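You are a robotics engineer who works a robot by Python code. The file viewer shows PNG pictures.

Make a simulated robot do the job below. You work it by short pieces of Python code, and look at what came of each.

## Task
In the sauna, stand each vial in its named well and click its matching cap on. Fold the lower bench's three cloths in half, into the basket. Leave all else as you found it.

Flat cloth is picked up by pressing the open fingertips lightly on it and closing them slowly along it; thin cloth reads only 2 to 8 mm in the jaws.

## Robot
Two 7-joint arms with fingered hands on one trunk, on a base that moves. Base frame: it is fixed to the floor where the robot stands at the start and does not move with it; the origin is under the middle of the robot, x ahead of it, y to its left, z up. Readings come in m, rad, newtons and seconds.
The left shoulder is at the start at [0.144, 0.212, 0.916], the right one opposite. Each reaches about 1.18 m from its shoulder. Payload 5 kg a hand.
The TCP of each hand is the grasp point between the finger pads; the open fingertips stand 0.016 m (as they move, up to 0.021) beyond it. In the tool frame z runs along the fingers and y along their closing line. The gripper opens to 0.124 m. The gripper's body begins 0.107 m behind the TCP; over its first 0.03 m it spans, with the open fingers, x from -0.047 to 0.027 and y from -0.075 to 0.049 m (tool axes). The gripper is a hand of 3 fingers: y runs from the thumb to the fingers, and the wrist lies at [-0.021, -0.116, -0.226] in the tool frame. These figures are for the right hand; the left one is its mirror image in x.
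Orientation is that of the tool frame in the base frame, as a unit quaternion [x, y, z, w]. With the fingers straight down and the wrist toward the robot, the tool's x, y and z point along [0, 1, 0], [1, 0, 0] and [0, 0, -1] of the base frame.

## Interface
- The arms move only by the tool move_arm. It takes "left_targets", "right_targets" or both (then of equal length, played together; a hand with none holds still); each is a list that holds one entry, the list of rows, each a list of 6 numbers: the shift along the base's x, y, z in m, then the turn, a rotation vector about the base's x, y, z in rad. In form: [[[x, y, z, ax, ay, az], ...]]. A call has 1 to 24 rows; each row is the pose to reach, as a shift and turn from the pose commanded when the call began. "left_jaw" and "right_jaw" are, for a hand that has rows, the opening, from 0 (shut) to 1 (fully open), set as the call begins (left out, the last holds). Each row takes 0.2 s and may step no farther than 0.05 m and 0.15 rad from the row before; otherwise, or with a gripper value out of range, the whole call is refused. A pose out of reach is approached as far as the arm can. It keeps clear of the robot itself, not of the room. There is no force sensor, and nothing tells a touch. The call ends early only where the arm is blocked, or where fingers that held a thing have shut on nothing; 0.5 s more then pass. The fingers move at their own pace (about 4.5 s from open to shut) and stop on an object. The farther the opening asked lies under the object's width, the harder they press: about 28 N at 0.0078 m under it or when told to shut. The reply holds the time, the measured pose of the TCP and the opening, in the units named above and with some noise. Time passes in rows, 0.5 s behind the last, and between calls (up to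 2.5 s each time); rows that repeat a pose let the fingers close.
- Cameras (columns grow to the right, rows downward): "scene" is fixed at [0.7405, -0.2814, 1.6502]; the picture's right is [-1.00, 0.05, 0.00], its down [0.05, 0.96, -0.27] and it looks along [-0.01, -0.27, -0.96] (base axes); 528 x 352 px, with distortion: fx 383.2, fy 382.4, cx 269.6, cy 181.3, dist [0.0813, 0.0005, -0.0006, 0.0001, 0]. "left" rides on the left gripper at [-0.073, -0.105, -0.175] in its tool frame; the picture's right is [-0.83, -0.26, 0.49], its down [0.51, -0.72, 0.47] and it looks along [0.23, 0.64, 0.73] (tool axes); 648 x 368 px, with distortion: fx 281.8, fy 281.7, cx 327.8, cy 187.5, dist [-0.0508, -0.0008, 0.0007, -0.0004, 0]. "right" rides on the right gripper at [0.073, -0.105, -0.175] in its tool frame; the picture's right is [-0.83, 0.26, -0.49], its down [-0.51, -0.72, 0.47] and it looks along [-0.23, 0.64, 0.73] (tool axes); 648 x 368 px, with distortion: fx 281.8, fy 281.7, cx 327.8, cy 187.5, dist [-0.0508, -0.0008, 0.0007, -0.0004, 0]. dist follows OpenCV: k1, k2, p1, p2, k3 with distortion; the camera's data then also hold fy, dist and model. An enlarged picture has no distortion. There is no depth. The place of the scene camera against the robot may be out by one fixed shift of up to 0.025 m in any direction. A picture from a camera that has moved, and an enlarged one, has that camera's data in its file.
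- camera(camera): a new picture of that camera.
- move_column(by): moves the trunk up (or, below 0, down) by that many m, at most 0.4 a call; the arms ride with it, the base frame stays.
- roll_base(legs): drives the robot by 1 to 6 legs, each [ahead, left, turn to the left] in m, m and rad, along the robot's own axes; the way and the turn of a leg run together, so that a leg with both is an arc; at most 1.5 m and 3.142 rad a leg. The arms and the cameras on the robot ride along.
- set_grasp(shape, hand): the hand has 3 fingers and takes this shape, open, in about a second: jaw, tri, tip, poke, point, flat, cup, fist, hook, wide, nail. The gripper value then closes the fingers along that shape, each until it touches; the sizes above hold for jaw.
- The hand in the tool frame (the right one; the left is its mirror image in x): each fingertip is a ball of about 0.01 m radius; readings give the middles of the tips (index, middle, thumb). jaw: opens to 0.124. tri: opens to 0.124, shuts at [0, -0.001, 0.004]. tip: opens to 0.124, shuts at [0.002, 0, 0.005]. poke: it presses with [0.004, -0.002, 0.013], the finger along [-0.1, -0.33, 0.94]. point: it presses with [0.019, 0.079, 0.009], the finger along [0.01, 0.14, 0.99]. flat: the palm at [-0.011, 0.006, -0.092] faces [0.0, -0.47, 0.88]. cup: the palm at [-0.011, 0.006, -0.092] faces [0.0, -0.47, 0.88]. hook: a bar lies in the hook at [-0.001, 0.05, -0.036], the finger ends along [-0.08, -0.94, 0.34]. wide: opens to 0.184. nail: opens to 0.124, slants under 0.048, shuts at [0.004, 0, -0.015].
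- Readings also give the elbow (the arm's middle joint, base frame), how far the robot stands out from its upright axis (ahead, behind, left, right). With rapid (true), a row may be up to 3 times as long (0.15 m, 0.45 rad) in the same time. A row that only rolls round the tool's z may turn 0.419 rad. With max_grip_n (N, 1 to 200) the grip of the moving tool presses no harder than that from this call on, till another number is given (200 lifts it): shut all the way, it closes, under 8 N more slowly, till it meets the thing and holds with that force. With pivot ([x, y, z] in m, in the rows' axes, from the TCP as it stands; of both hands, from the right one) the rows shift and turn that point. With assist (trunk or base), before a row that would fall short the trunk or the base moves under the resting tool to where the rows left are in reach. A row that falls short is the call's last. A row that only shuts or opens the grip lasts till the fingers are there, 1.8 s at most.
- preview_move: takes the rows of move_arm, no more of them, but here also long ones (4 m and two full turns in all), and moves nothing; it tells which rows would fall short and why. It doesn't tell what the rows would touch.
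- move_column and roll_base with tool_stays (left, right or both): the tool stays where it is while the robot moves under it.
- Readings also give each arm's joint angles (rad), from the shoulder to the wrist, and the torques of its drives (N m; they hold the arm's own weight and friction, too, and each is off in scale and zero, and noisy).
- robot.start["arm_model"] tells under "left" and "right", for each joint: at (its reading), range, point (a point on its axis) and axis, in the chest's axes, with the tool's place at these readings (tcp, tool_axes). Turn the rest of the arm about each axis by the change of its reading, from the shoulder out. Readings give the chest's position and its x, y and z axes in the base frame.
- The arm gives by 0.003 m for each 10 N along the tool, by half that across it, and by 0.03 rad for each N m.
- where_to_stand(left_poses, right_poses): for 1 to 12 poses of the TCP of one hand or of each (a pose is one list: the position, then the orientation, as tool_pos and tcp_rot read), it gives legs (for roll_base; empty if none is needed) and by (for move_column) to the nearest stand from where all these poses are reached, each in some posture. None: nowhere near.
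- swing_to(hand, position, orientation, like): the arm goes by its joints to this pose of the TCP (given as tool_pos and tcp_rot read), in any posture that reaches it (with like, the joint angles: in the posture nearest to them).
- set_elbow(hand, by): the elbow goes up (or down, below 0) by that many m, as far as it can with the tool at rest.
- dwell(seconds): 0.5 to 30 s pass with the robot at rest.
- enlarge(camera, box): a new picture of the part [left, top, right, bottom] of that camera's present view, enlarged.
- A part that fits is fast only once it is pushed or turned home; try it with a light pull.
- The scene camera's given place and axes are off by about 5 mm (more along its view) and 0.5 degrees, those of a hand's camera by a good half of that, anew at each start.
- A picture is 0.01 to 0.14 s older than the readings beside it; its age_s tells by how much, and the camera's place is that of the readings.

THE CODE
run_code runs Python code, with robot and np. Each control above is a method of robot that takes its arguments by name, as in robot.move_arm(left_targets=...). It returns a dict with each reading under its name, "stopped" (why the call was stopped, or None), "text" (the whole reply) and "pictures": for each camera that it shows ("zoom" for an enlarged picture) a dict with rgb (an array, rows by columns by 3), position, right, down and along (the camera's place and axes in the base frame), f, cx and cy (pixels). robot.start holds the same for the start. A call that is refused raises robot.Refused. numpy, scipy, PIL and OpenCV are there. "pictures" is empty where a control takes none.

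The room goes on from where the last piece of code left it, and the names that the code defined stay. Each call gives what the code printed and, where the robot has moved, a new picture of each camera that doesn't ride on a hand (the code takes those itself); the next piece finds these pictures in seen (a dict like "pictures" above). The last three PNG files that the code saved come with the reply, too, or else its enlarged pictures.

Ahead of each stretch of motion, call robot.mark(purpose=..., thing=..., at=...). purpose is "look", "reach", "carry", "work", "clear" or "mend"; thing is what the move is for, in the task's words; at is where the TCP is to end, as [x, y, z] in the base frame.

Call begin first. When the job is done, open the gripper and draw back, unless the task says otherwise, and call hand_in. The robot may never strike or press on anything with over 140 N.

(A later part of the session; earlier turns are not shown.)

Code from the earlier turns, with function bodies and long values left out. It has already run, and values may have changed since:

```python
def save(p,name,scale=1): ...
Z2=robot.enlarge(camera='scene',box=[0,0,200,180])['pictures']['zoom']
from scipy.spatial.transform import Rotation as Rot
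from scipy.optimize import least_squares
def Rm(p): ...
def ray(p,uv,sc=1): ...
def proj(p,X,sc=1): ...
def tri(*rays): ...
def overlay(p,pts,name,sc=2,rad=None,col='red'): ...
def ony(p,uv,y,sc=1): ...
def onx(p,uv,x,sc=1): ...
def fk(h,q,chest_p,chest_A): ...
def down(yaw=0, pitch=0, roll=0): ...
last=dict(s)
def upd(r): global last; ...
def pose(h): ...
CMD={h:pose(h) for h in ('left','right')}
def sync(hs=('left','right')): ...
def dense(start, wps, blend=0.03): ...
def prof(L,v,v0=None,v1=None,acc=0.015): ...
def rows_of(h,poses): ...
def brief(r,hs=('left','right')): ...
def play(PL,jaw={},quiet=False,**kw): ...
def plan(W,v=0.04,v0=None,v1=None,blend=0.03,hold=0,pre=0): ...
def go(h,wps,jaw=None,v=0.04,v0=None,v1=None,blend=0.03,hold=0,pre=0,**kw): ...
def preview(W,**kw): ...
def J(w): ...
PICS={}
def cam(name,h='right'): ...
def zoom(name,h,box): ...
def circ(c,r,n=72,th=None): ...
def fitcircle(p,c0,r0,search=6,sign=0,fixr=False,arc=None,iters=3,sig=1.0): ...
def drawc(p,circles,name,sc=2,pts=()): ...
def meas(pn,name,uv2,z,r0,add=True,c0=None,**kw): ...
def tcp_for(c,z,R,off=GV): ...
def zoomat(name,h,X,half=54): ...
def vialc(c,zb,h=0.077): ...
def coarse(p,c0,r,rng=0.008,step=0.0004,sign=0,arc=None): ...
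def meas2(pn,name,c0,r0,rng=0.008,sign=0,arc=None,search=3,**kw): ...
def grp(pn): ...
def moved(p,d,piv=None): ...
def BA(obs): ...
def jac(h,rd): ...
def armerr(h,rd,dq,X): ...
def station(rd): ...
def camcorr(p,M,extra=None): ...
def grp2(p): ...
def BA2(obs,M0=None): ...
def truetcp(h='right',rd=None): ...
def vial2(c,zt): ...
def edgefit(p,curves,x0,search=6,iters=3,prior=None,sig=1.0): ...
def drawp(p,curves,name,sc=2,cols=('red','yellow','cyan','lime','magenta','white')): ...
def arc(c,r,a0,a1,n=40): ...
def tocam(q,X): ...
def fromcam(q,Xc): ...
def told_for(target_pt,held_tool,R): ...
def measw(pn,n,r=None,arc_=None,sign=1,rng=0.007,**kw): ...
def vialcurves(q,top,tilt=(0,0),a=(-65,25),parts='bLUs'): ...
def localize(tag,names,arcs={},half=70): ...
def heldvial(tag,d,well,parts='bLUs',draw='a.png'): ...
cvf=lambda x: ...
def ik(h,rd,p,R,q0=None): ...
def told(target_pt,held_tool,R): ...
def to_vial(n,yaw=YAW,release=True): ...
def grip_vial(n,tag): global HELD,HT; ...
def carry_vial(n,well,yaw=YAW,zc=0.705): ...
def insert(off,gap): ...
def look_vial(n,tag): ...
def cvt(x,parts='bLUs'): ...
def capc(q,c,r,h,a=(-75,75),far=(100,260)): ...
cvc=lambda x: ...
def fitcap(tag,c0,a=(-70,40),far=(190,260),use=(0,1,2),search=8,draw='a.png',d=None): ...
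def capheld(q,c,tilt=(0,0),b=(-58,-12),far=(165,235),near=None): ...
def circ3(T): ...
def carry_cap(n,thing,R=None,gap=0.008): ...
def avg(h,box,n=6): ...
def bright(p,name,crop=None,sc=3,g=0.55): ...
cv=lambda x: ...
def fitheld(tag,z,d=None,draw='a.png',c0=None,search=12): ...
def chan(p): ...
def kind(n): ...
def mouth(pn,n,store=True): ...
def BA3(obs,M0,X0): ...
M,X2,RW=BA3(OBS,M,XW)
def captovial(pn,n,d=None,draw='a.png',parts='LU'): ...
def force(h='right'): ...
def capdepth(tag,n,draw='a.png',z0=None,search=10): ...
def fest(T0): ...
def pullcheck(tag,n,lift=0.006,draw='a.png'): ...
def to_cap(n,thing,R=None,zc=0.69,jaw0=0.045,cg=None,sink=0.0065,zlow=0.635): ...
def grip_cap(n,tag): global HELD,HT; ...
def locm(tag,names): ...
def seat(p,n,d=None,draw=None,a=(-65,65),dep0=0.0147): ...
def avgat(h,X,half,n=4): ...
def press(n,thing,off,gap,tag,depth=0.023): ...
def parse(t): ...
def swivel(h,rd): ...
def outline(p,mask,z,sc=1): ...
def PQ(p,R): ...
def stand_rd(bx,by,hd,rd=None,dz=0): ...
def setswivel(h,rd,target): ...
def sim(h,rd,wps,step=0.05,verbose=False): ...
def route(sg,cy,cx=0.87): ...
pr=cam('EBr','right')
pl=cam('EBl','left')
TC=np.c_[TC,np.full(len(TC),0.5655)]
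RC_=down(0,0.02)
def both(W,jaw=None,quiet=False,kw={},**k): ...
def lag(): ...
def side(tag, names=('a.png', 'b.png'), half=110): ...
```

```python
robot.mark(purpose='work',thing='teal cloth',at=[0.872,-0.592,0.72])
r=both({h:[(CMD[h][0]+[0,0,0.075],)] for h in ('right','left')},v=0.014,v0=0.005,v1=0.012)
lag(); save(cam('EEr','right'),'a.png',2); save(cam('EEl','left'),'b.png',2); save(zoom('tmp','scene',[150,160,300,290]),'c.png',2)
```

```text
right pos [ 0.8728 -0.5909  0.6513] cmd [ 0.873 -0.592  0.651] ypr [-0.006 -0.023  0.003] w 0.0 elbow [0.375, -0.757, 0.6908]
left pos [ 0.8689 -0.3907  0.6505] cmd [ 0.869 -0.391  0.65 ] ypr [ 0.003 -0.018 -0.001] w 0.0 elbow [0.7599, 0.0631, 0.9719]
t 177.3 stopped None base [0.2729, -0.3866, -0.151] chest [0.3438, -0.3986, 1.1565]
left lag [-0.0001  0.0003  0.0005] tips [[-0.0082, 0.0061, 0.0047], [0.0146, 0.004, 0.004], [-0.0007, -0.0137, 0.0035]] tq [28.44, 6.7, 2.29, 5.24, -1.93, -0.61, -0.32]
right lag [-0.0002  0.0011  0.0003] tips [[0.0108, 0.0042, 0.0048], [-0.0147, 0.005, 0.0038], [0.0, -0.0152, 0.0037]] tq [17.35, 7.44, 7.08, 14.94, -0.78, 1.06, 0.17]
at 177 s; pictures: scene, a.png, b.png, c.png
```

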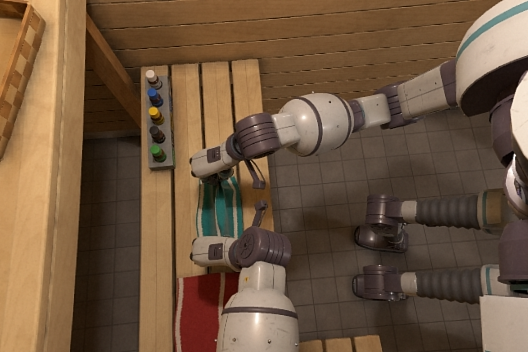

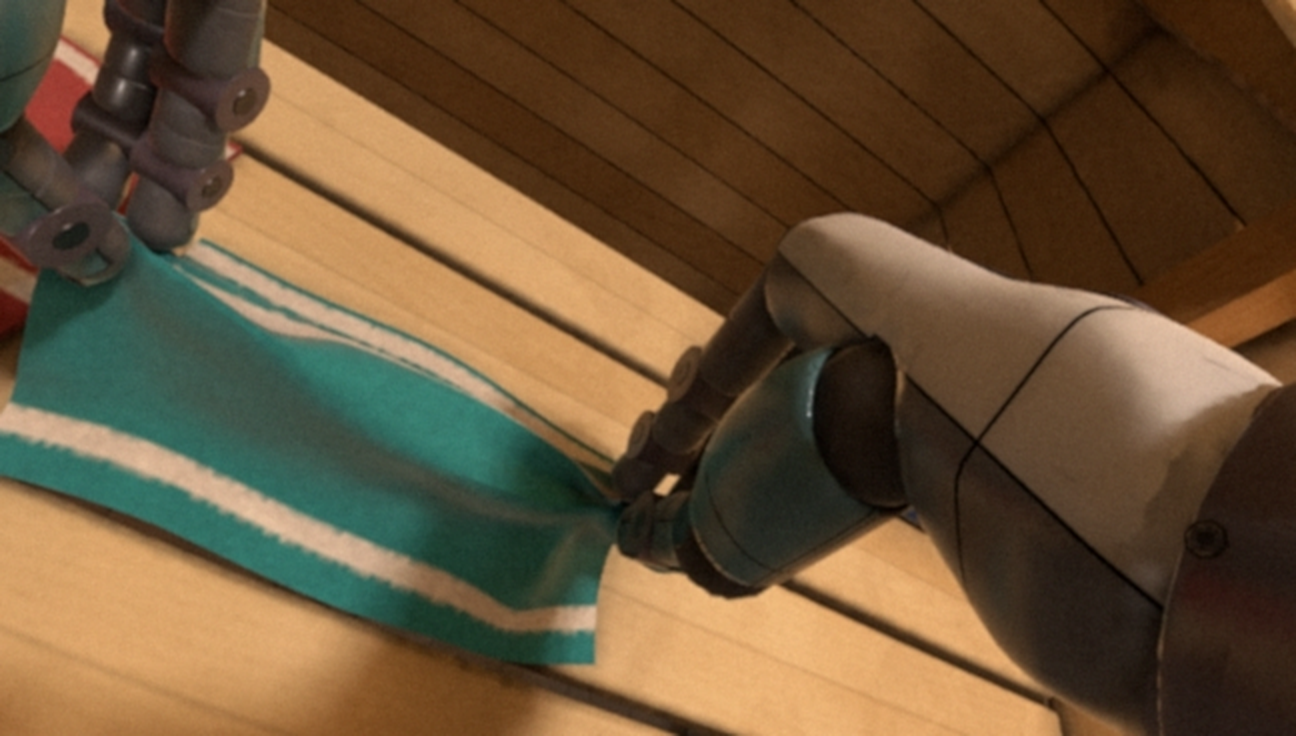

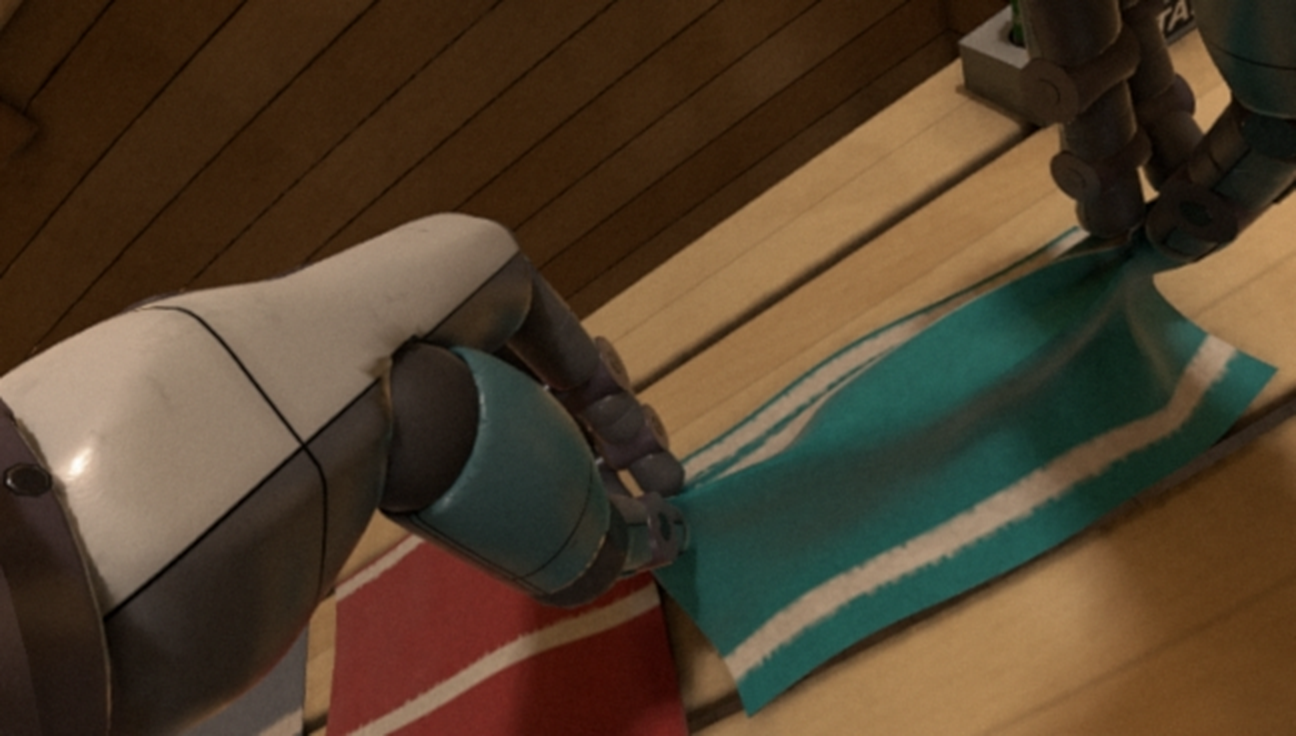

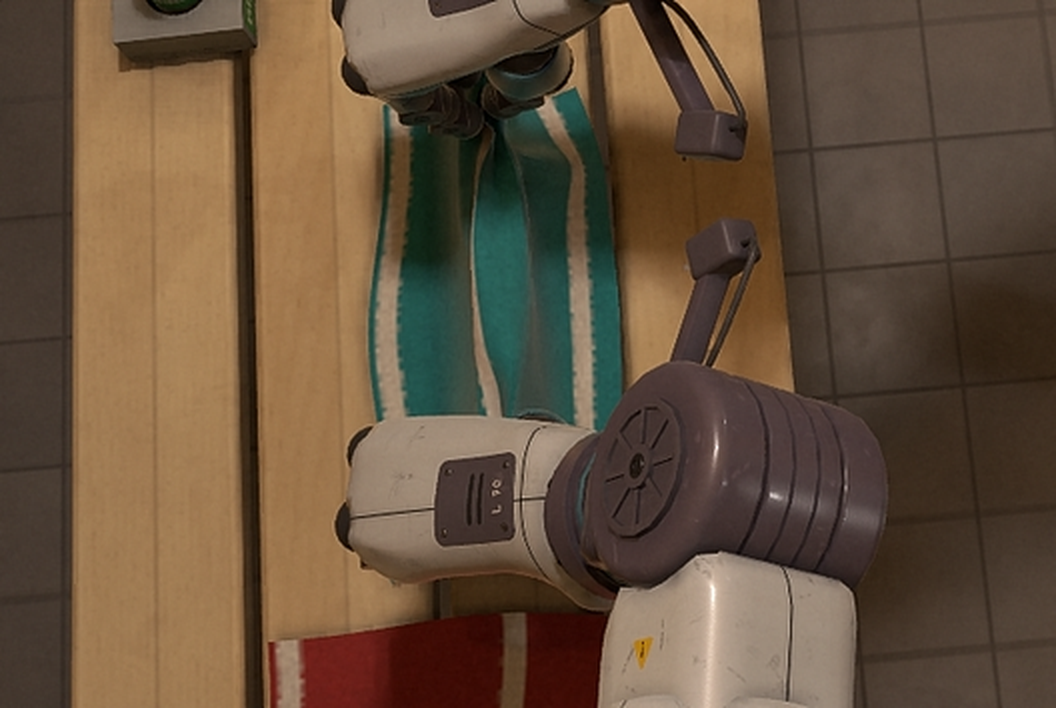

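```python
def pair(c,yaw,pitch,sep=0.2):
    u=Rot.from_euler('z',yaw).apply([0,1,0]); c=np.array(c,float); R=down(yaw,pitch)
    return {'right':(c-u*sep/2,R),'left':(c+u*sep/2,R)}
def PW(keys,sep=0.2): 
    ps=[pair(*k,sep=sep) if len(k)==3 else pair(*k) for k in keys]; return {h:[p[h] for p in ps] for h in ('right','left')}
def simW(W,rd0=None,verbose=False):
    out={}
    for h in W:
        rd,o=sim(h,dict(last) if rd0 is None else rd0[h],W[h],verbose=verbose); k=o[:,8].argmin(); out[h]=rd
        print(h,'elbow ymin %.2f'%o[:,4].min(),'dist %.2f-%.2f'%(o[:,7].min(),o[:,7].max()),'margin %.2f j%d at'%(o[k,8],o[k,9]),o[k,:3].round(2),'err %.3f'%o[:,10].max(),'end elbow',o[-1,3:7].round(2))
    return out
UP=[((0.872,-0.491,0.70),0,0.02),((0.95,-0.53,0.80),-0.03,0.08),((1.00,-0.60,0.95),-0.1,0.25),((1.02,-0.64,1.12),-0.15,0.5),((1.10,-0.66,1.22),-0.17,0.6)]
simW(PW(UP+[((1.22,-0.683,1.2),-0.17,0.55),((1.31,-0.70,1.04),-0.17,0.3)]))
robot.mark(purpose='carry',thing='teal cloth',at=[1.2,-0.78,1.2])
r=both(PW(UP[:2]),v=0.03)
lag(); save(cam('EFr','right'),'a.png',2); save(cam('EFl','left'),'b.png',2); save(zoom('tmp','scene',[110,130,280,270]),'c.png',2)
```

```text
right elbow ymin -0.82 dist 0.48-0.81 margin 0.25 j6 at [ 1.   -0.73  1.08] err 0.000 end elbow [ 0.75 -0.78  0.98 18.1 ]
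left elbow ymin -0.22 dist 0.46-0.85 margin 0.26 j4 at [ 0.88 -0.39  0.7 ] err 0.000 end elbow [ 0.87 -0.22  1.16 82.8 ]
right pos [ 0.9474 -0.6296  0.7999] cmd [ 0.947 -0.63   0.8  ] ypr [-0.03  -0.076  0.004] w 0.0 elbow [0.5011, -0.7682, 0.7271]
left pos [ 0.9528 -0.43    0.8006] cmd [ 0.953 -0.43   0.8  ] ypr [-0.033 -0.076  0.001] w 0.0 elbow [0.8029, 0.0369, 1.045]
t 179.4 stopped None base [0.2729, -0.3866, -0.151] chest [0.3439, -0.3986, 1.1564]
left lag [-0.0002  0.      0.0006] tips [[-0.0082, 0.0061, 0.0047], [0.0146, 0.004, 0.004], [-0.0007, -0.0137, 0.0035]] tq [33.68, 3.05, 3.74, 0.9, -2.03, -0.57, -0.25]
right lag [ 0.0004  0.0004 -0.0001] tips [[0.0108, 0.0042, 0.0048], [-0.0147, 0.005, 0.0038], [0.0, -0.0152, 0.0037]] tq [25.13, 7.32, 7.59, 12.67, -0.92, 1.32, 0.22]
at 181 s; pictures: scene, a.png, b.png, c.png
```

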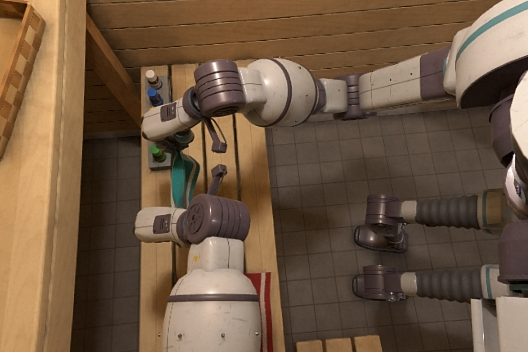

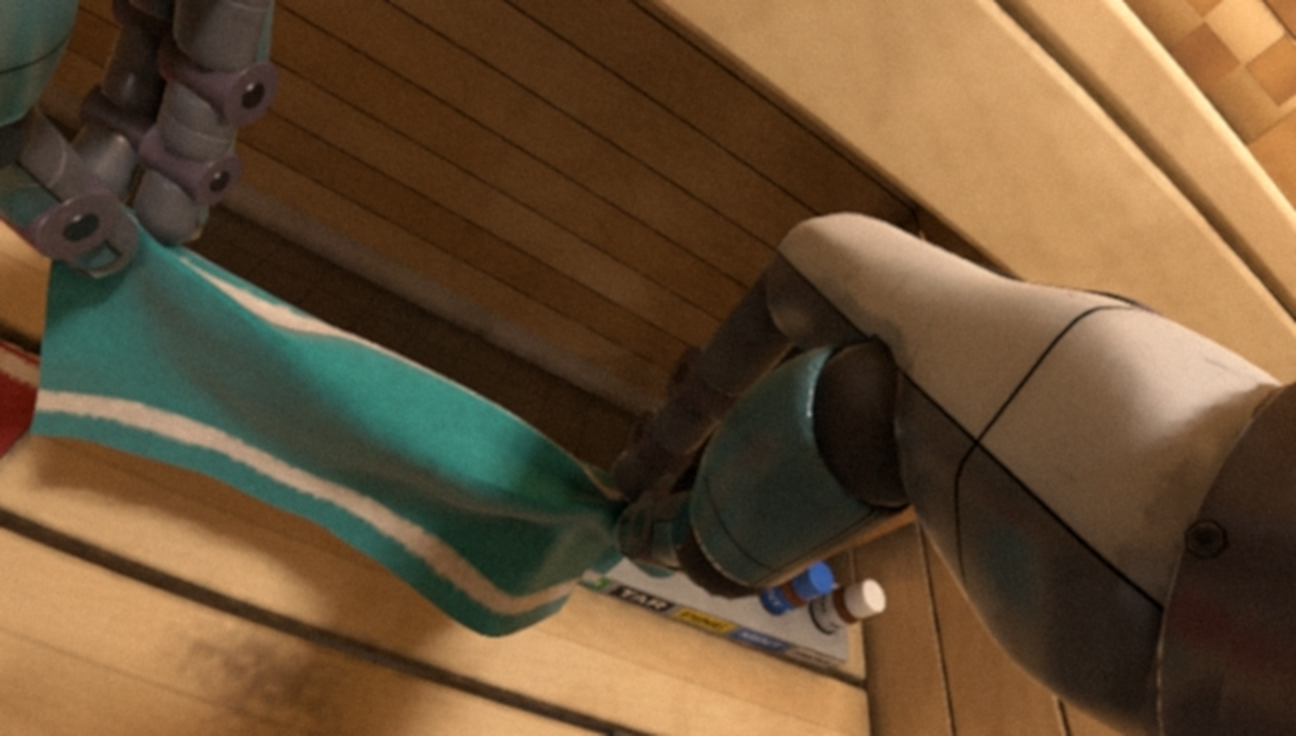

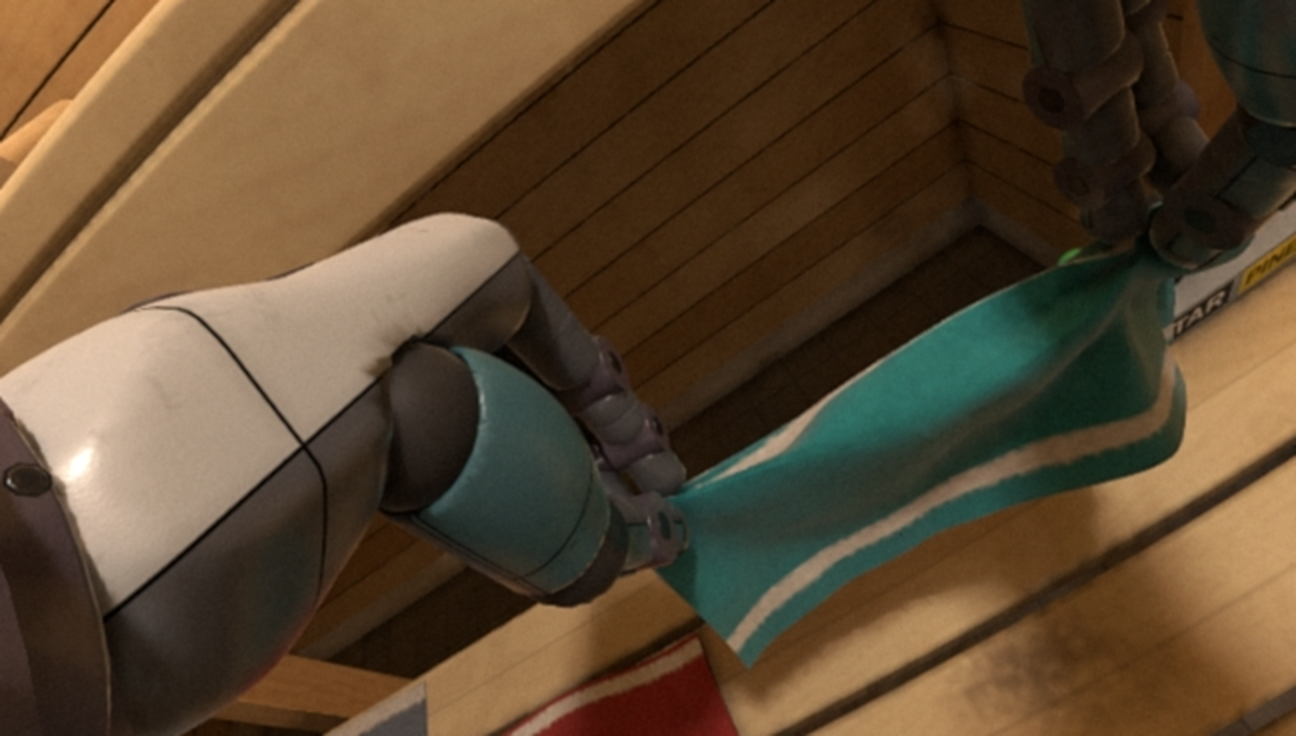

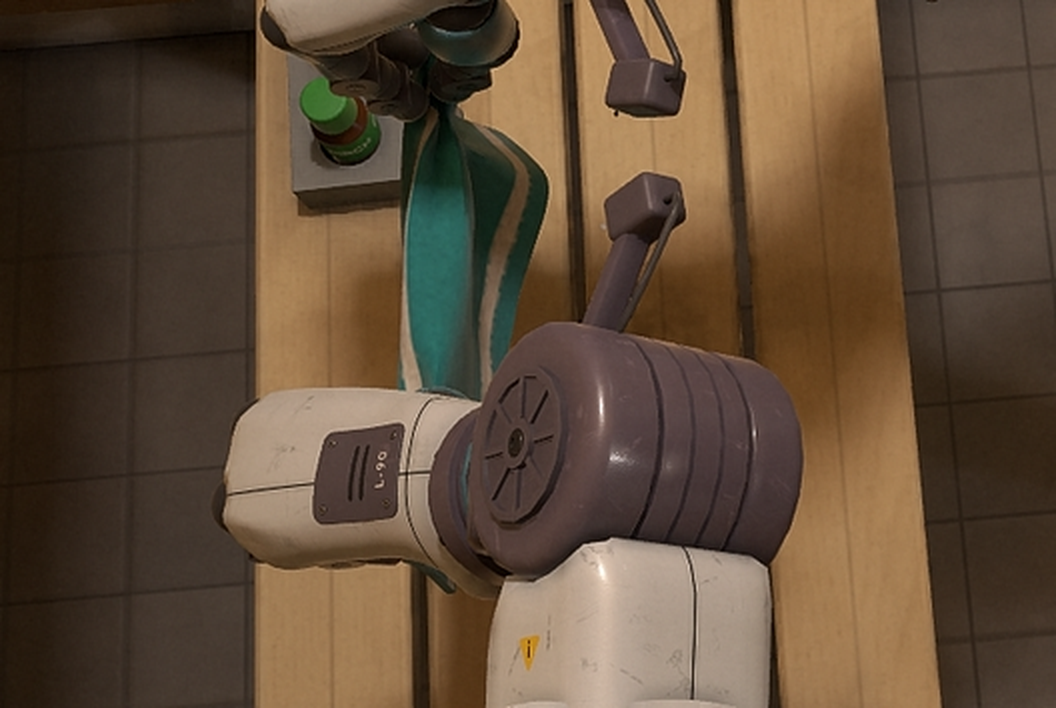

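```python
W=PW(UP[2:]); r=preview(W)
if r['text'].startswith('every'):
    r=both(W,v=0.04,blend=0.06); print(last['stands out'],swivel('right',last),last['right_joint angles'],last['left_joint angles'])
    save(cam('EGr','right'),'a.png',2); save(cam('EGl','left'),'b.png',2)
```

```text
every row is in reach
left fingertips at the last pose, as now bent (base frame): [[1.123, -0.57, 1.219], [1.125, -0.547, 1.219], [1.107, -0.56, 1.21]]
right fingertips at the last pose, as now bent (base frame): [[1.091, -0.75, 1.218], [1.087, -0.774, 1.219], [1.073, -0.757, 1.208]]
right pos [ 1.0834 -0.7573  1.2201] cmd [ 1.0831 -0.7586  1.22  ] ypr [-0.171 -0.599  0.005] w 0.0 elbow [0.7019, -0.8181, 0.934]
left pos [ 1.1167 -0.5609  1.22  ] cmd [ 1.1169 -0.5614  1.22  ] ypr [-0.166 -0.598 -0.004] w 0.0 elbow [0.8509, -0.076, 1.2322]
t 184.2 stopped None base [0.2729, -0.3866, -0.151] chest [0.343, -0.3984, 1.1609]
[0.89, 0.29, 0.47, 0.44] (18.1, 0.582) [1.576, 0.323, -0.148, 1.936, 0.262, -1.637, 0.255] [2.316, 0.471, -1.368, 1.808, 0.586, -1.456, 1.286]
at 185 s; pictures: scene, a.png, b.png
```

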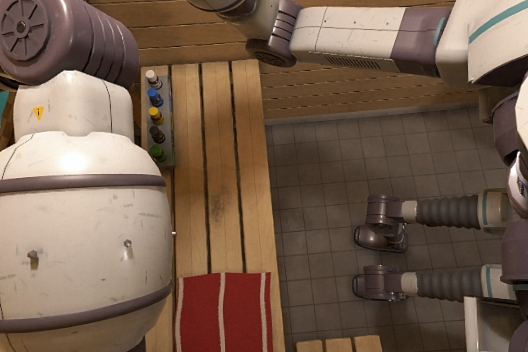

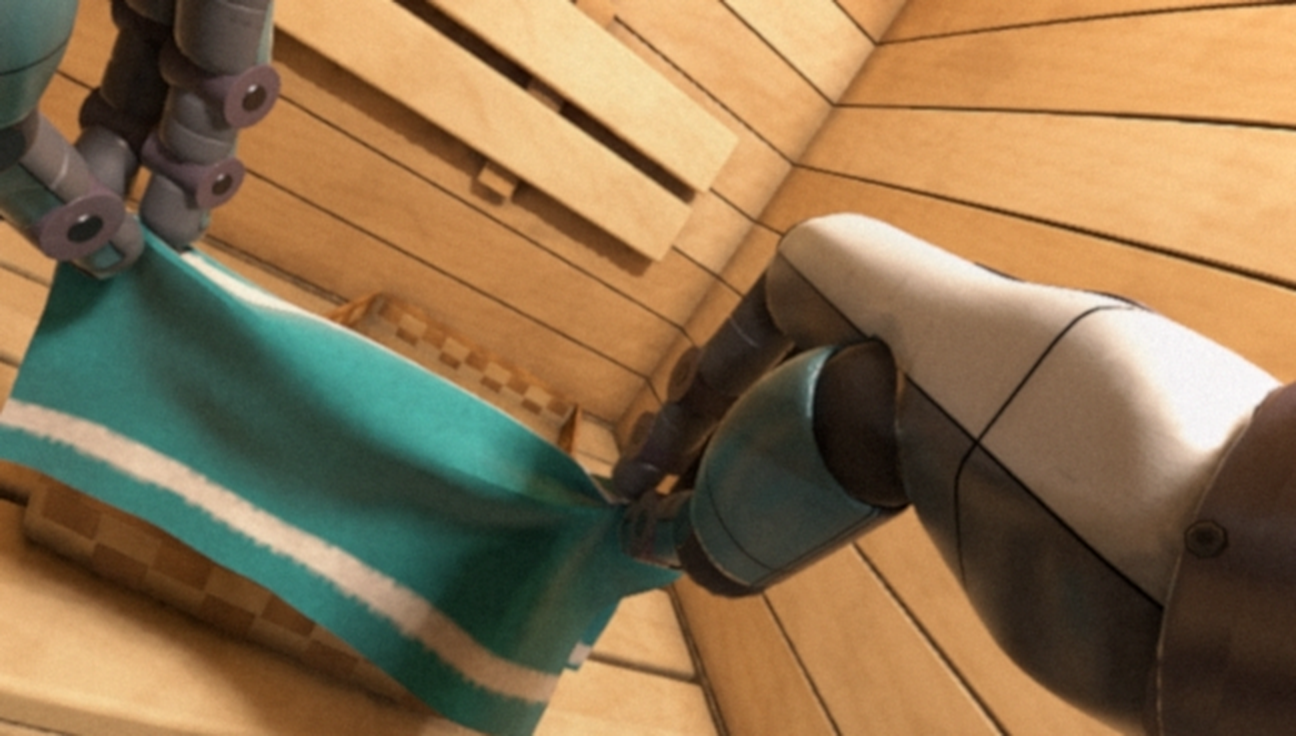

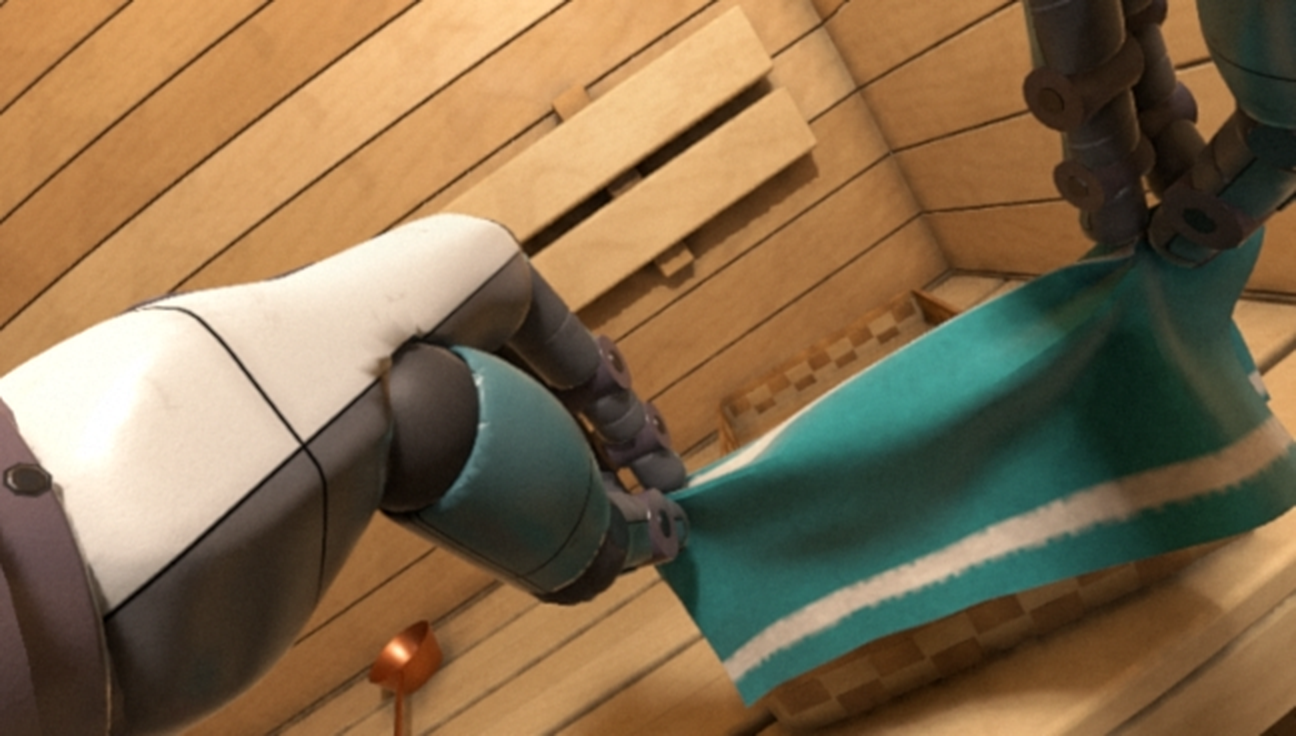

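```python
pr,pl=PICS['EGr'],PICS['EGl']
za=zoom('EGr1','right',[150,130,310,235]); zb=zoom('EGl1','left',[345,130,495,240]); save(za,'a.png',2); save(zb,'b.png',2)
print('far left',tri(ray(pr,(378,292),2),ray(pl,(722,405),2)))
print('far right',tri(ray(pr,(578,405),2),ray(pl,(917,290),2)))
zc=zoom('EGr2','right',[0,220,260,368]); save(zc,'c.png',2)
```

```text
far left (array([ 1.5409, -0.6026,  1.0727]), [0.0045, 0.0045])
far right (array([ 1.5077, -0.8497,  1.071 ]), [0.0051, 0.0051])
at 185 s; pictures: a.png, b.png, c.png
```

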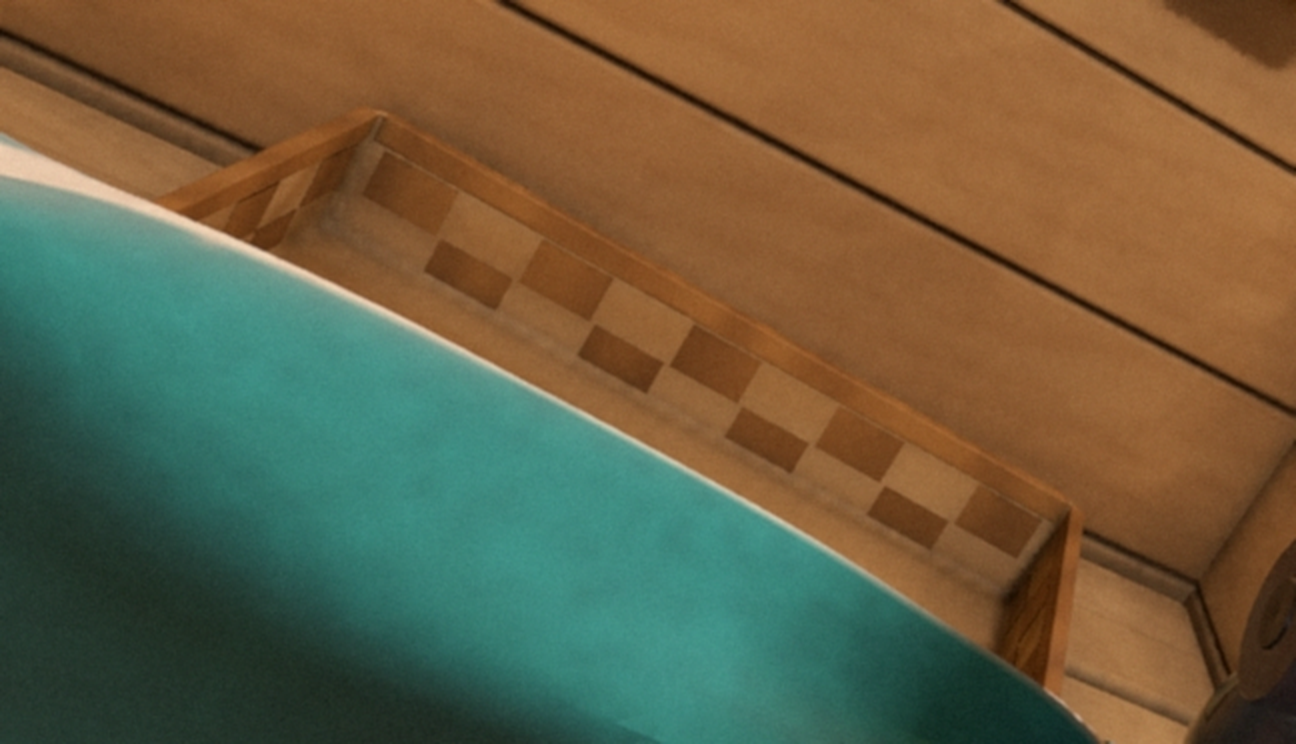

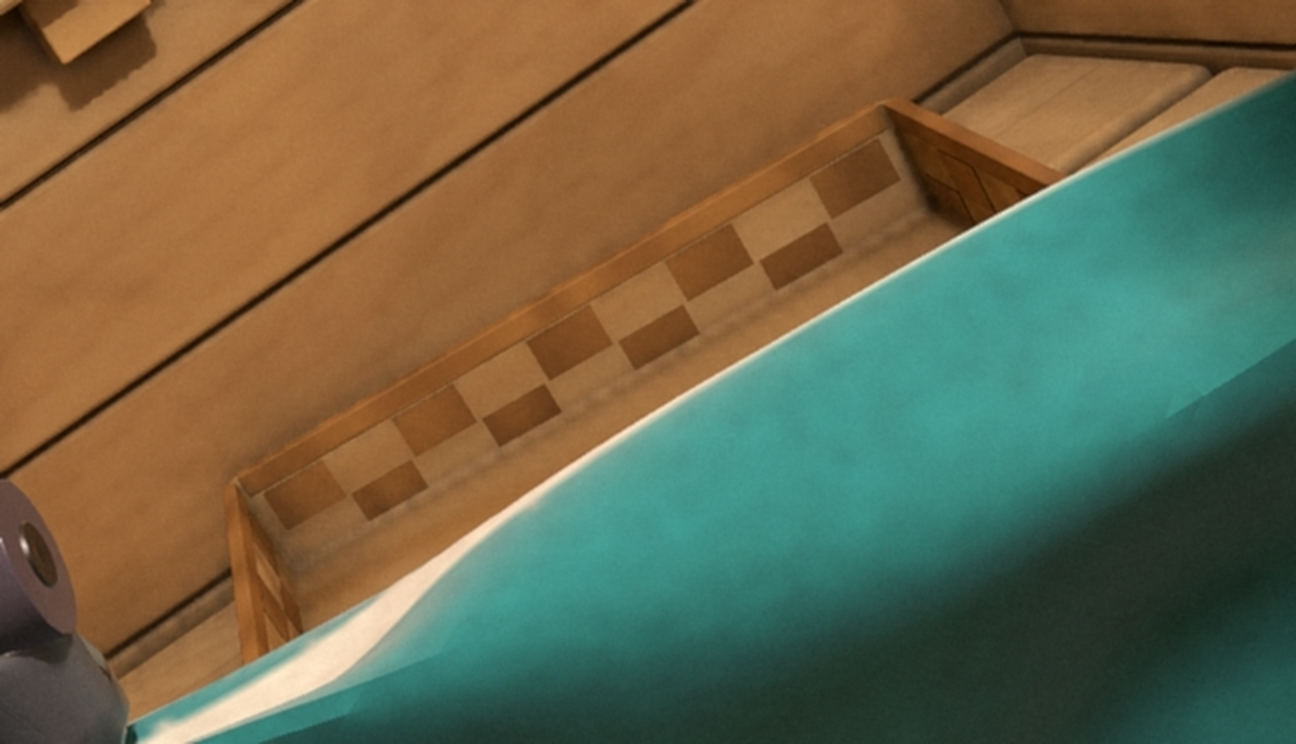

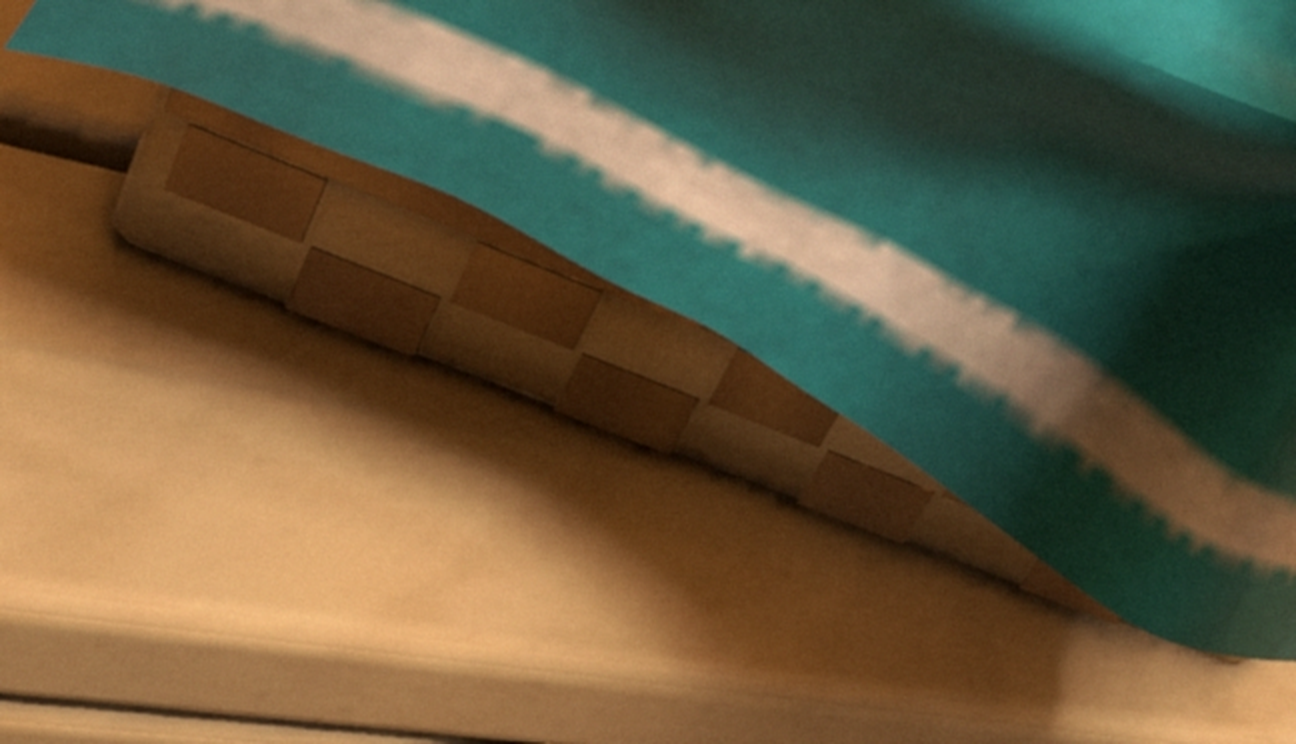

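```python
q2=camcorr({**Z2,'cam':'scene'},M)
def plane(p,a,b,sc=2):
    o,v=ray(p,a,sc); _,w=ray(p,b,sc); n=np.cross(v,w); n/=np.linalg.norm(n); return n,n@o
def line_at_y(pls,y):
    A=np.array([[n[0],n[2]] for n,d in pls]); b=np.array([d-n[1]*y for n,d in pls]); return np.linalg.lstsq(A,b,rcond=None)[0]
print('gap line',line_at_y([plane(q2,(283,0),(237,708)),plane(zc,(0,695),(530,743))],-0.6))
print('top edge',line_at_y([plane(q2,(262,0),(213,708)),plane(zc,(0,595),(1296,715))],-0.6))
def corners(x):
    cx,cy,yaw,Wd,D,z0,h=x; n=np.array([np.cos(yaw),np.sin(yaw),0]); u=np.array([-np.sin(yaw),np.cos(yaw),0]); b=np.array([cx,cy,z0])
    return {k+t:b+sn*D*n+su*Wd/2*u+[0,0,h if t=='t' else 0] for k,sn,su in (('nl',0,1),('nr',0,-1),('fl',1,1),('fr',1,-1)) for t in 'tb'}
def dl(p,A,B,uv):
    a,b=proj(p,A,2)[0],proj(p,B,2)[0]; t=(b-a)/np.linalg.norm(b-a); w=np.array(uv)-a; return t[0]*w[1]-t[1]*w[0]
def res(x):
    C=corners(x); up=np.array([0,0,0.008]); out=[]
    out+=list((proj(q2,C['nrt'],2)[0]-(150,24))/3)+list((proj(q2,C['nrb']+up,2)[0]-(208,97))/5)+list((proj(q2,C['nlb']+up,2)[0]-(35,634))/6)
    out+=[dl(q2,C['nrt'],C['frt'],(0,5))/3,dl(q2,C['nrt'],C['nlt'],(0,512))/4]
    out+=list((proj(zc,C['nlb']+up,2)[0]-(110,228))/8)+[dl(zc,C['nlb'],C['nrb'],(1020,575))/8]
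    out+=list((proj(za,C['flt'],2)[0]-(368,108))/8)+list((proj(za,C['frt'],2)[0]-(1083,508))/8)+[dl(za,C['flt'],C['nlt'],(155,200))/8,dl(za,C['frt'],C['nrt'],(1062,690))/8]
    out+=list((proj(zb,C['flt'],2)[0]-(226,485))/25)+list((proj(zb,C['frt'],2)[0]-(897,98))/25)
    return np.array(out)
o=least_squares(res,[1.16,-0.67,-0.15,0.29,0.38,1.0,0.05],x_scale=0.01); BK=o.x; print(BK,o.fun.round(1)); CB=corners(BK)
for k in CB: print(k,CB[k])
def boxlines(C): 
    E=[('nlt','nrt'),('nrt','frt'),('frt','flt'),('flt','nlt'),('nlb','nrb'),('nrb','frb'),('frb','flb'),('flb','nlb')]
    return [np.linspace(C[a],C[b],50) for a,b in E]
drawp(pr,boxlines(CB),'a.png'); drawp(pl,boxlines(CB),'b.png'); drawp(q2,boxlines(CB),'c.png')
```

```text
gap line [1.1481 0.901 ]
top edge [1.0916 1.0231]
[ 1.1564 -0.67   -0.1501  0.2814  0.4319  0.9963  0.053 ] [ 0.6 -0.2 -0.5 -1.7  0.7 -0.   1.7 -1.2  0.6 -0.2 -1.5 -0.5 -1.2  0.6 -0.5 -0.   0.5  0.4  0.9  0.6  0.6]
nlt [ 1.1774 -0.5309  1.0493]
nlb [ 1.1774 -0.5309  0.9963]
nrt [ 1.1354 -0.8091  1.0493]
nrb [ 1.1354 -0.8091  0.9963]
flt [ 1.6045 -0.5955  1.0493]
flb [ 1.6045 -0.5955  0.9963]
frt [ 1.5624 -0.8737  1.0493]
frb [ 1.5624 -0.8737  0.9963]
at 185 s; pictures: a.png, b.png, c.png
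```

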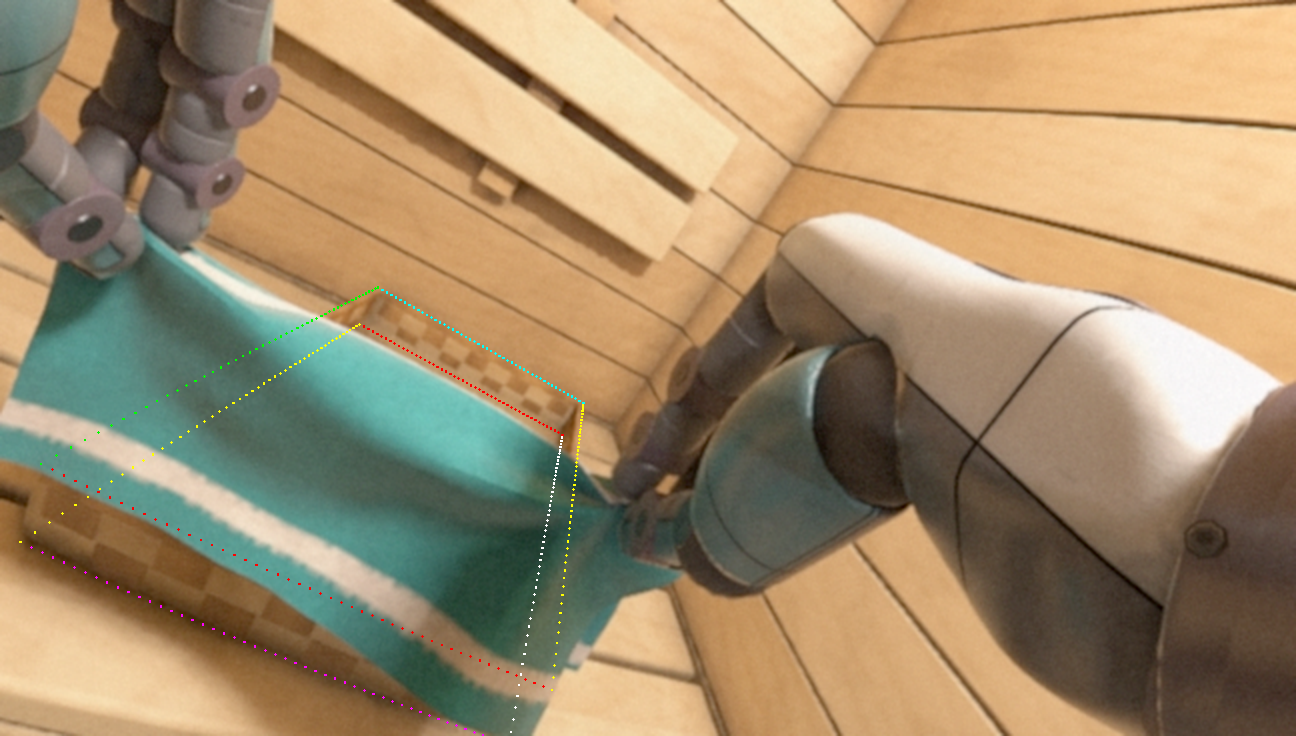

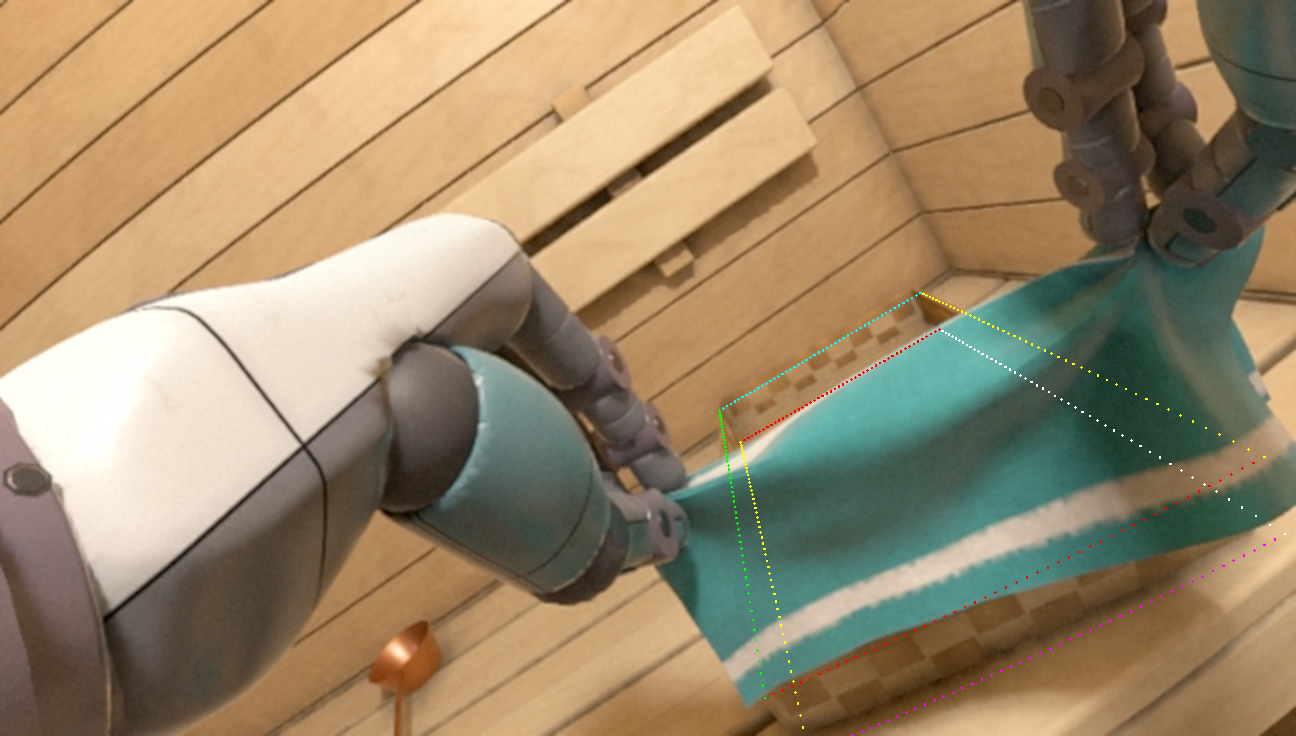

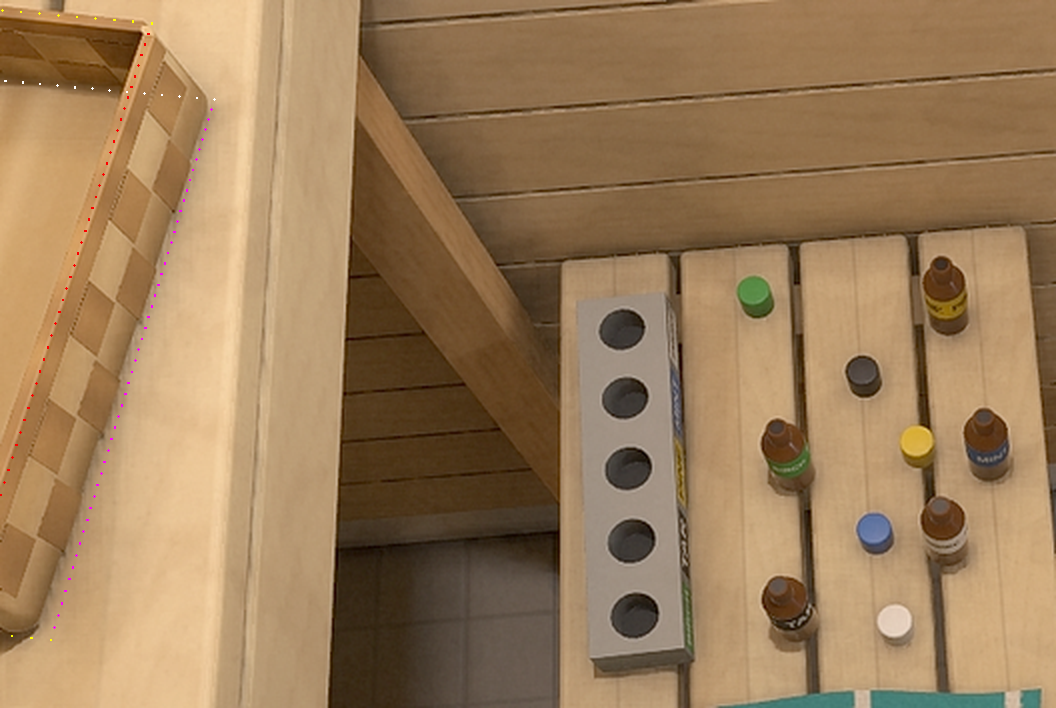

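```python
print('near flap left corner',tri(ray(PICS['EFr'],(33,433),2),ray(PICS['EFl'],(748,667),2)),'hand',PICS['EFl']['rd']['left_tool_pos'])
print('far flap right corner',tri(ray(pr,(572,669),2),ray(pl,(1266,402),2)),'hand',last['right_tool_pos'])
BY=BK[2]; NB=np.array([np.cos(BY),np.sin(BY),0]); UB=np.array([-np.sin(BY),np.cos(BY),0]); B0=np.array([BK[0],BK[1],0])
def bp(d,z,pitch,sep=0.19,lat=0.0,roll=0.04):
    c=B0+d*NB+lat*UB+[0,0,z]
    return {'right':(c-UB*sep/2,down(BY,pitch,roll)),'left':(c+UB*sep/2,down(BY,pitch,-roll))}
def BW(keys,**k):
    ps=[bp(*x,**k) for x in keys]; return {h:[p[h] for p in ps] for h in ('right','left')}
def clear(h,rd):
    t,A,pts=fk(h,rd[h+'_joint angles'],np.array(rd['chest position']),rd['chest axes']); ax=(pts[4]-pts[5])/np.linalg.norm(pts[4]-pts[5])
    rim=np.vstack([np.linspace(CB['nlt'],CB['nrt'],30),np.linspace(CB['nlt'],CB['flt'],30),np.linspace(CB['nrt'],CB['frt'],30),np.linspace([1.115,-1,0.996],[1.07,0.1,0.996],100)])
    return [round(float(np.linalg.norm(rim-(pts[5]+s*ax),axis=1).min()-r),3) for s,r in ((0,0.06),(0.15,0.087),(0.32,0.06),(0.44,0.07))]
LAY=[(0.235,1.19,0.7),(0.235,1.12,0.7),(0.19,1.108,0.65),(0.14,1.085,0.45),(0.10,1.055,0.25),(0.08,1.03,0.12)]
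rd=None
for k in LAY:
    rd=simW(BW([k]),rd); print('   ',k,clear('right',rd['right']),clear('left',rd['left']))
r=preview(BW(LAY))
```

```text
near flap left corner (array([ 0.9161, -0.4024,  0.678 ]), [0.0034, 0.0034]) hand [0.9528, -0.43, 0.8006]
far flap right corner (array([ 1.1007, -0.7852,  1.11  ]), [0.003, 0.003]) hand [1.0834, -0.7573, 1.2201]
right elbow ymin -0.81 dist 0.62-0.84 margin 0.49 j6 at [ 1.13 -0.76  1.22] err 0.000 end elbow [ 0.77 -0.76  1.04 15.1 ]
left elbow ymin -0.24 dist 0.66-0.87 margin 0.53 j2 at [ 1.4  -0.61  1.19] err 0.000 end elbow [ 0.87 -0.24  1.2  83.1 ]
    (0.235, 1.19, 0.7) [0.178, 0.1, 0.179, 0.245] [0.178, 0.162, 0.197, 0.209]
right elbow ymin -0.76 dist 0.84-0.84 margin 0.59 j2 at [ 1.37 -0.8   1.16] err 0.000 end elbow [ 0.76 -0.76  1.   15.5 ]
left elbow ymin -0.23 dist 0.86-0.87 margin 0.54 j2 at [ 1.4  -0.61  1.16] err 0.000 end elbow [ 0.87 -0.23  1.17 83.3 ]
    (0.235, 1.12, 0.7) [0.108, 0.061, 0.175, 0.261] [0.108, 0.116, 0.154, 0.179]
right elbow ymin -0.77 dist 0.80-0.80 margin 0.62 j2 at [ 1.33 -0.79  1.11] err 0.000 end elbow [ 0.74 -0.77  0.96 16.2 ]
left elbow ymin -0.19 dist 0.82-0.82 margin 0.63 j2 at [ 1.36 -0.6   1.11] err 0.000 end elbow [ 0.87 -0.19  1.16 83.5 ]
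    (0.19, 1.108, 0.65) [0.112, 0.082, 0.194, 0.281] [0.112, 0.117, 0.155, 0.172]
right elbow ymin -0.78 dist 0.78-0.78 margin 0.63 j2 at [ 1.31 -0.79  1.1 ] err 0.000 end elbow [ 0.73 -0.78  0.96 17.1 ]
left elbow ymin -0.18 dist 0.80-0.81 margin 0.66 j2 at [ 1.33 -0.6   1.1 ] err 0.000 end elbow [ 0.87 -0.17  1.17 83.1 ]
    (0.14, 1.085, 0.45) [0.138, 0.102, 0.203, 0.285] [0.137, 0.136, 0.167, 0.177]
right elbow ymin -0.78 dist 0.77-0.77 margin 0.55 j6 at [ 1.24 -0.78  1.06] err 0.000 end elbow [ 0.73 -0.78  0.96 17.7 ]
left elbow ymin -0.17 dist 0.80-0.80 margin 0.68 j2 at [ 1.29 -0.59  1.07] err 0.000 end elbow [ 0.87 -0.17  1.17 82.2 ]
    (0.1, 1.055, 0.25) [0.146, 0.108, 0.206, 0.286] [0.146, 0.141, 0.169, 0.176]
right elbow ymin -0.78 dist 0.78-0.78 margin 0.44 j6 at [ 1.22 -0.78  1.03] err 0.000 end elbow [ 0.73 -0.78  0.96 18.  ]
left elbow ymin -0.17 dist 0.81-0.81 margin 0.67 j2 at [ 1.25 -0.59  1.03] err 0.000 end elbow [ 0.87 -0.17  1.16 81.4 ]
    (0.08, 1.03, 0.12) [0.14, 0.103, 0.204, 0.285] [0.14, 0.135, 0.164, 0.172]
every row is in reach
left fingertips at the last pose, as now bent (base frame): [[1.256, -0.598, 1.026], [1.256, -0.574, 1.026], [1.237, -0.588, 1.026]]
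right fingertips at the last pose, as now bent (base frame): [[1.228, -0.766, 1.026], [1.225, -0.791, 1.025], [1.208, -0.774, 1.024]]
at 185 s; pictures: scene
```

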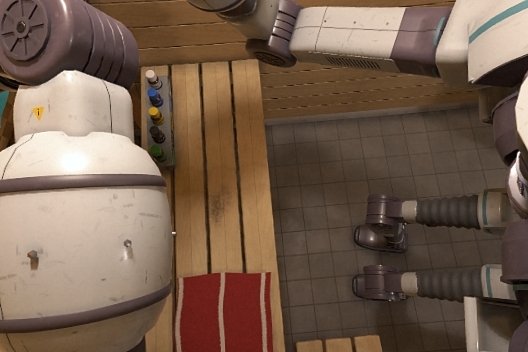

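```python
import inspect
for h in ('right','left'):
    p=cam('pre_lay_'+h,h); drawp(p,boxlines(CB),'pre_lay_%s.png'%h)
p=cam('pre_lay_scene','scene'); save(p,'pre_lay_scene.png',2)
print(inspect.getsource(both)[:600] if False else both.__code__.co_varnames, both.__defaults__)
brief(last)
```

```text
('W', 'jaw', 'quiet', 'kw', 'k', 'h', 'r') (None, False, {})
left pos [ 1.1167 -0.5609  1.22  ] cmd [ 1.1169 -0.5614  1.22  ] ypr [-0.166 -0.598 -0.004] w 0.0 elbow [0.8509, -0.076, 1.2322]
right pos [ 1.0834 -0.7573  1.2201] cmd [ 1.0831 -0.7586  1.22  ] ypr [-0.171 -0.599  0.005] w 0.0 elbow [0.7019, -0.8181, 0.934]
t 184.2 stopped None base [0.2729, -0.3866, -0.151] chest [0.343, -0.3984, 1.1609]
at 185 s; pictures: pre_lay_right.png, pre_lay_left.png, pre_lay_scene.png
```

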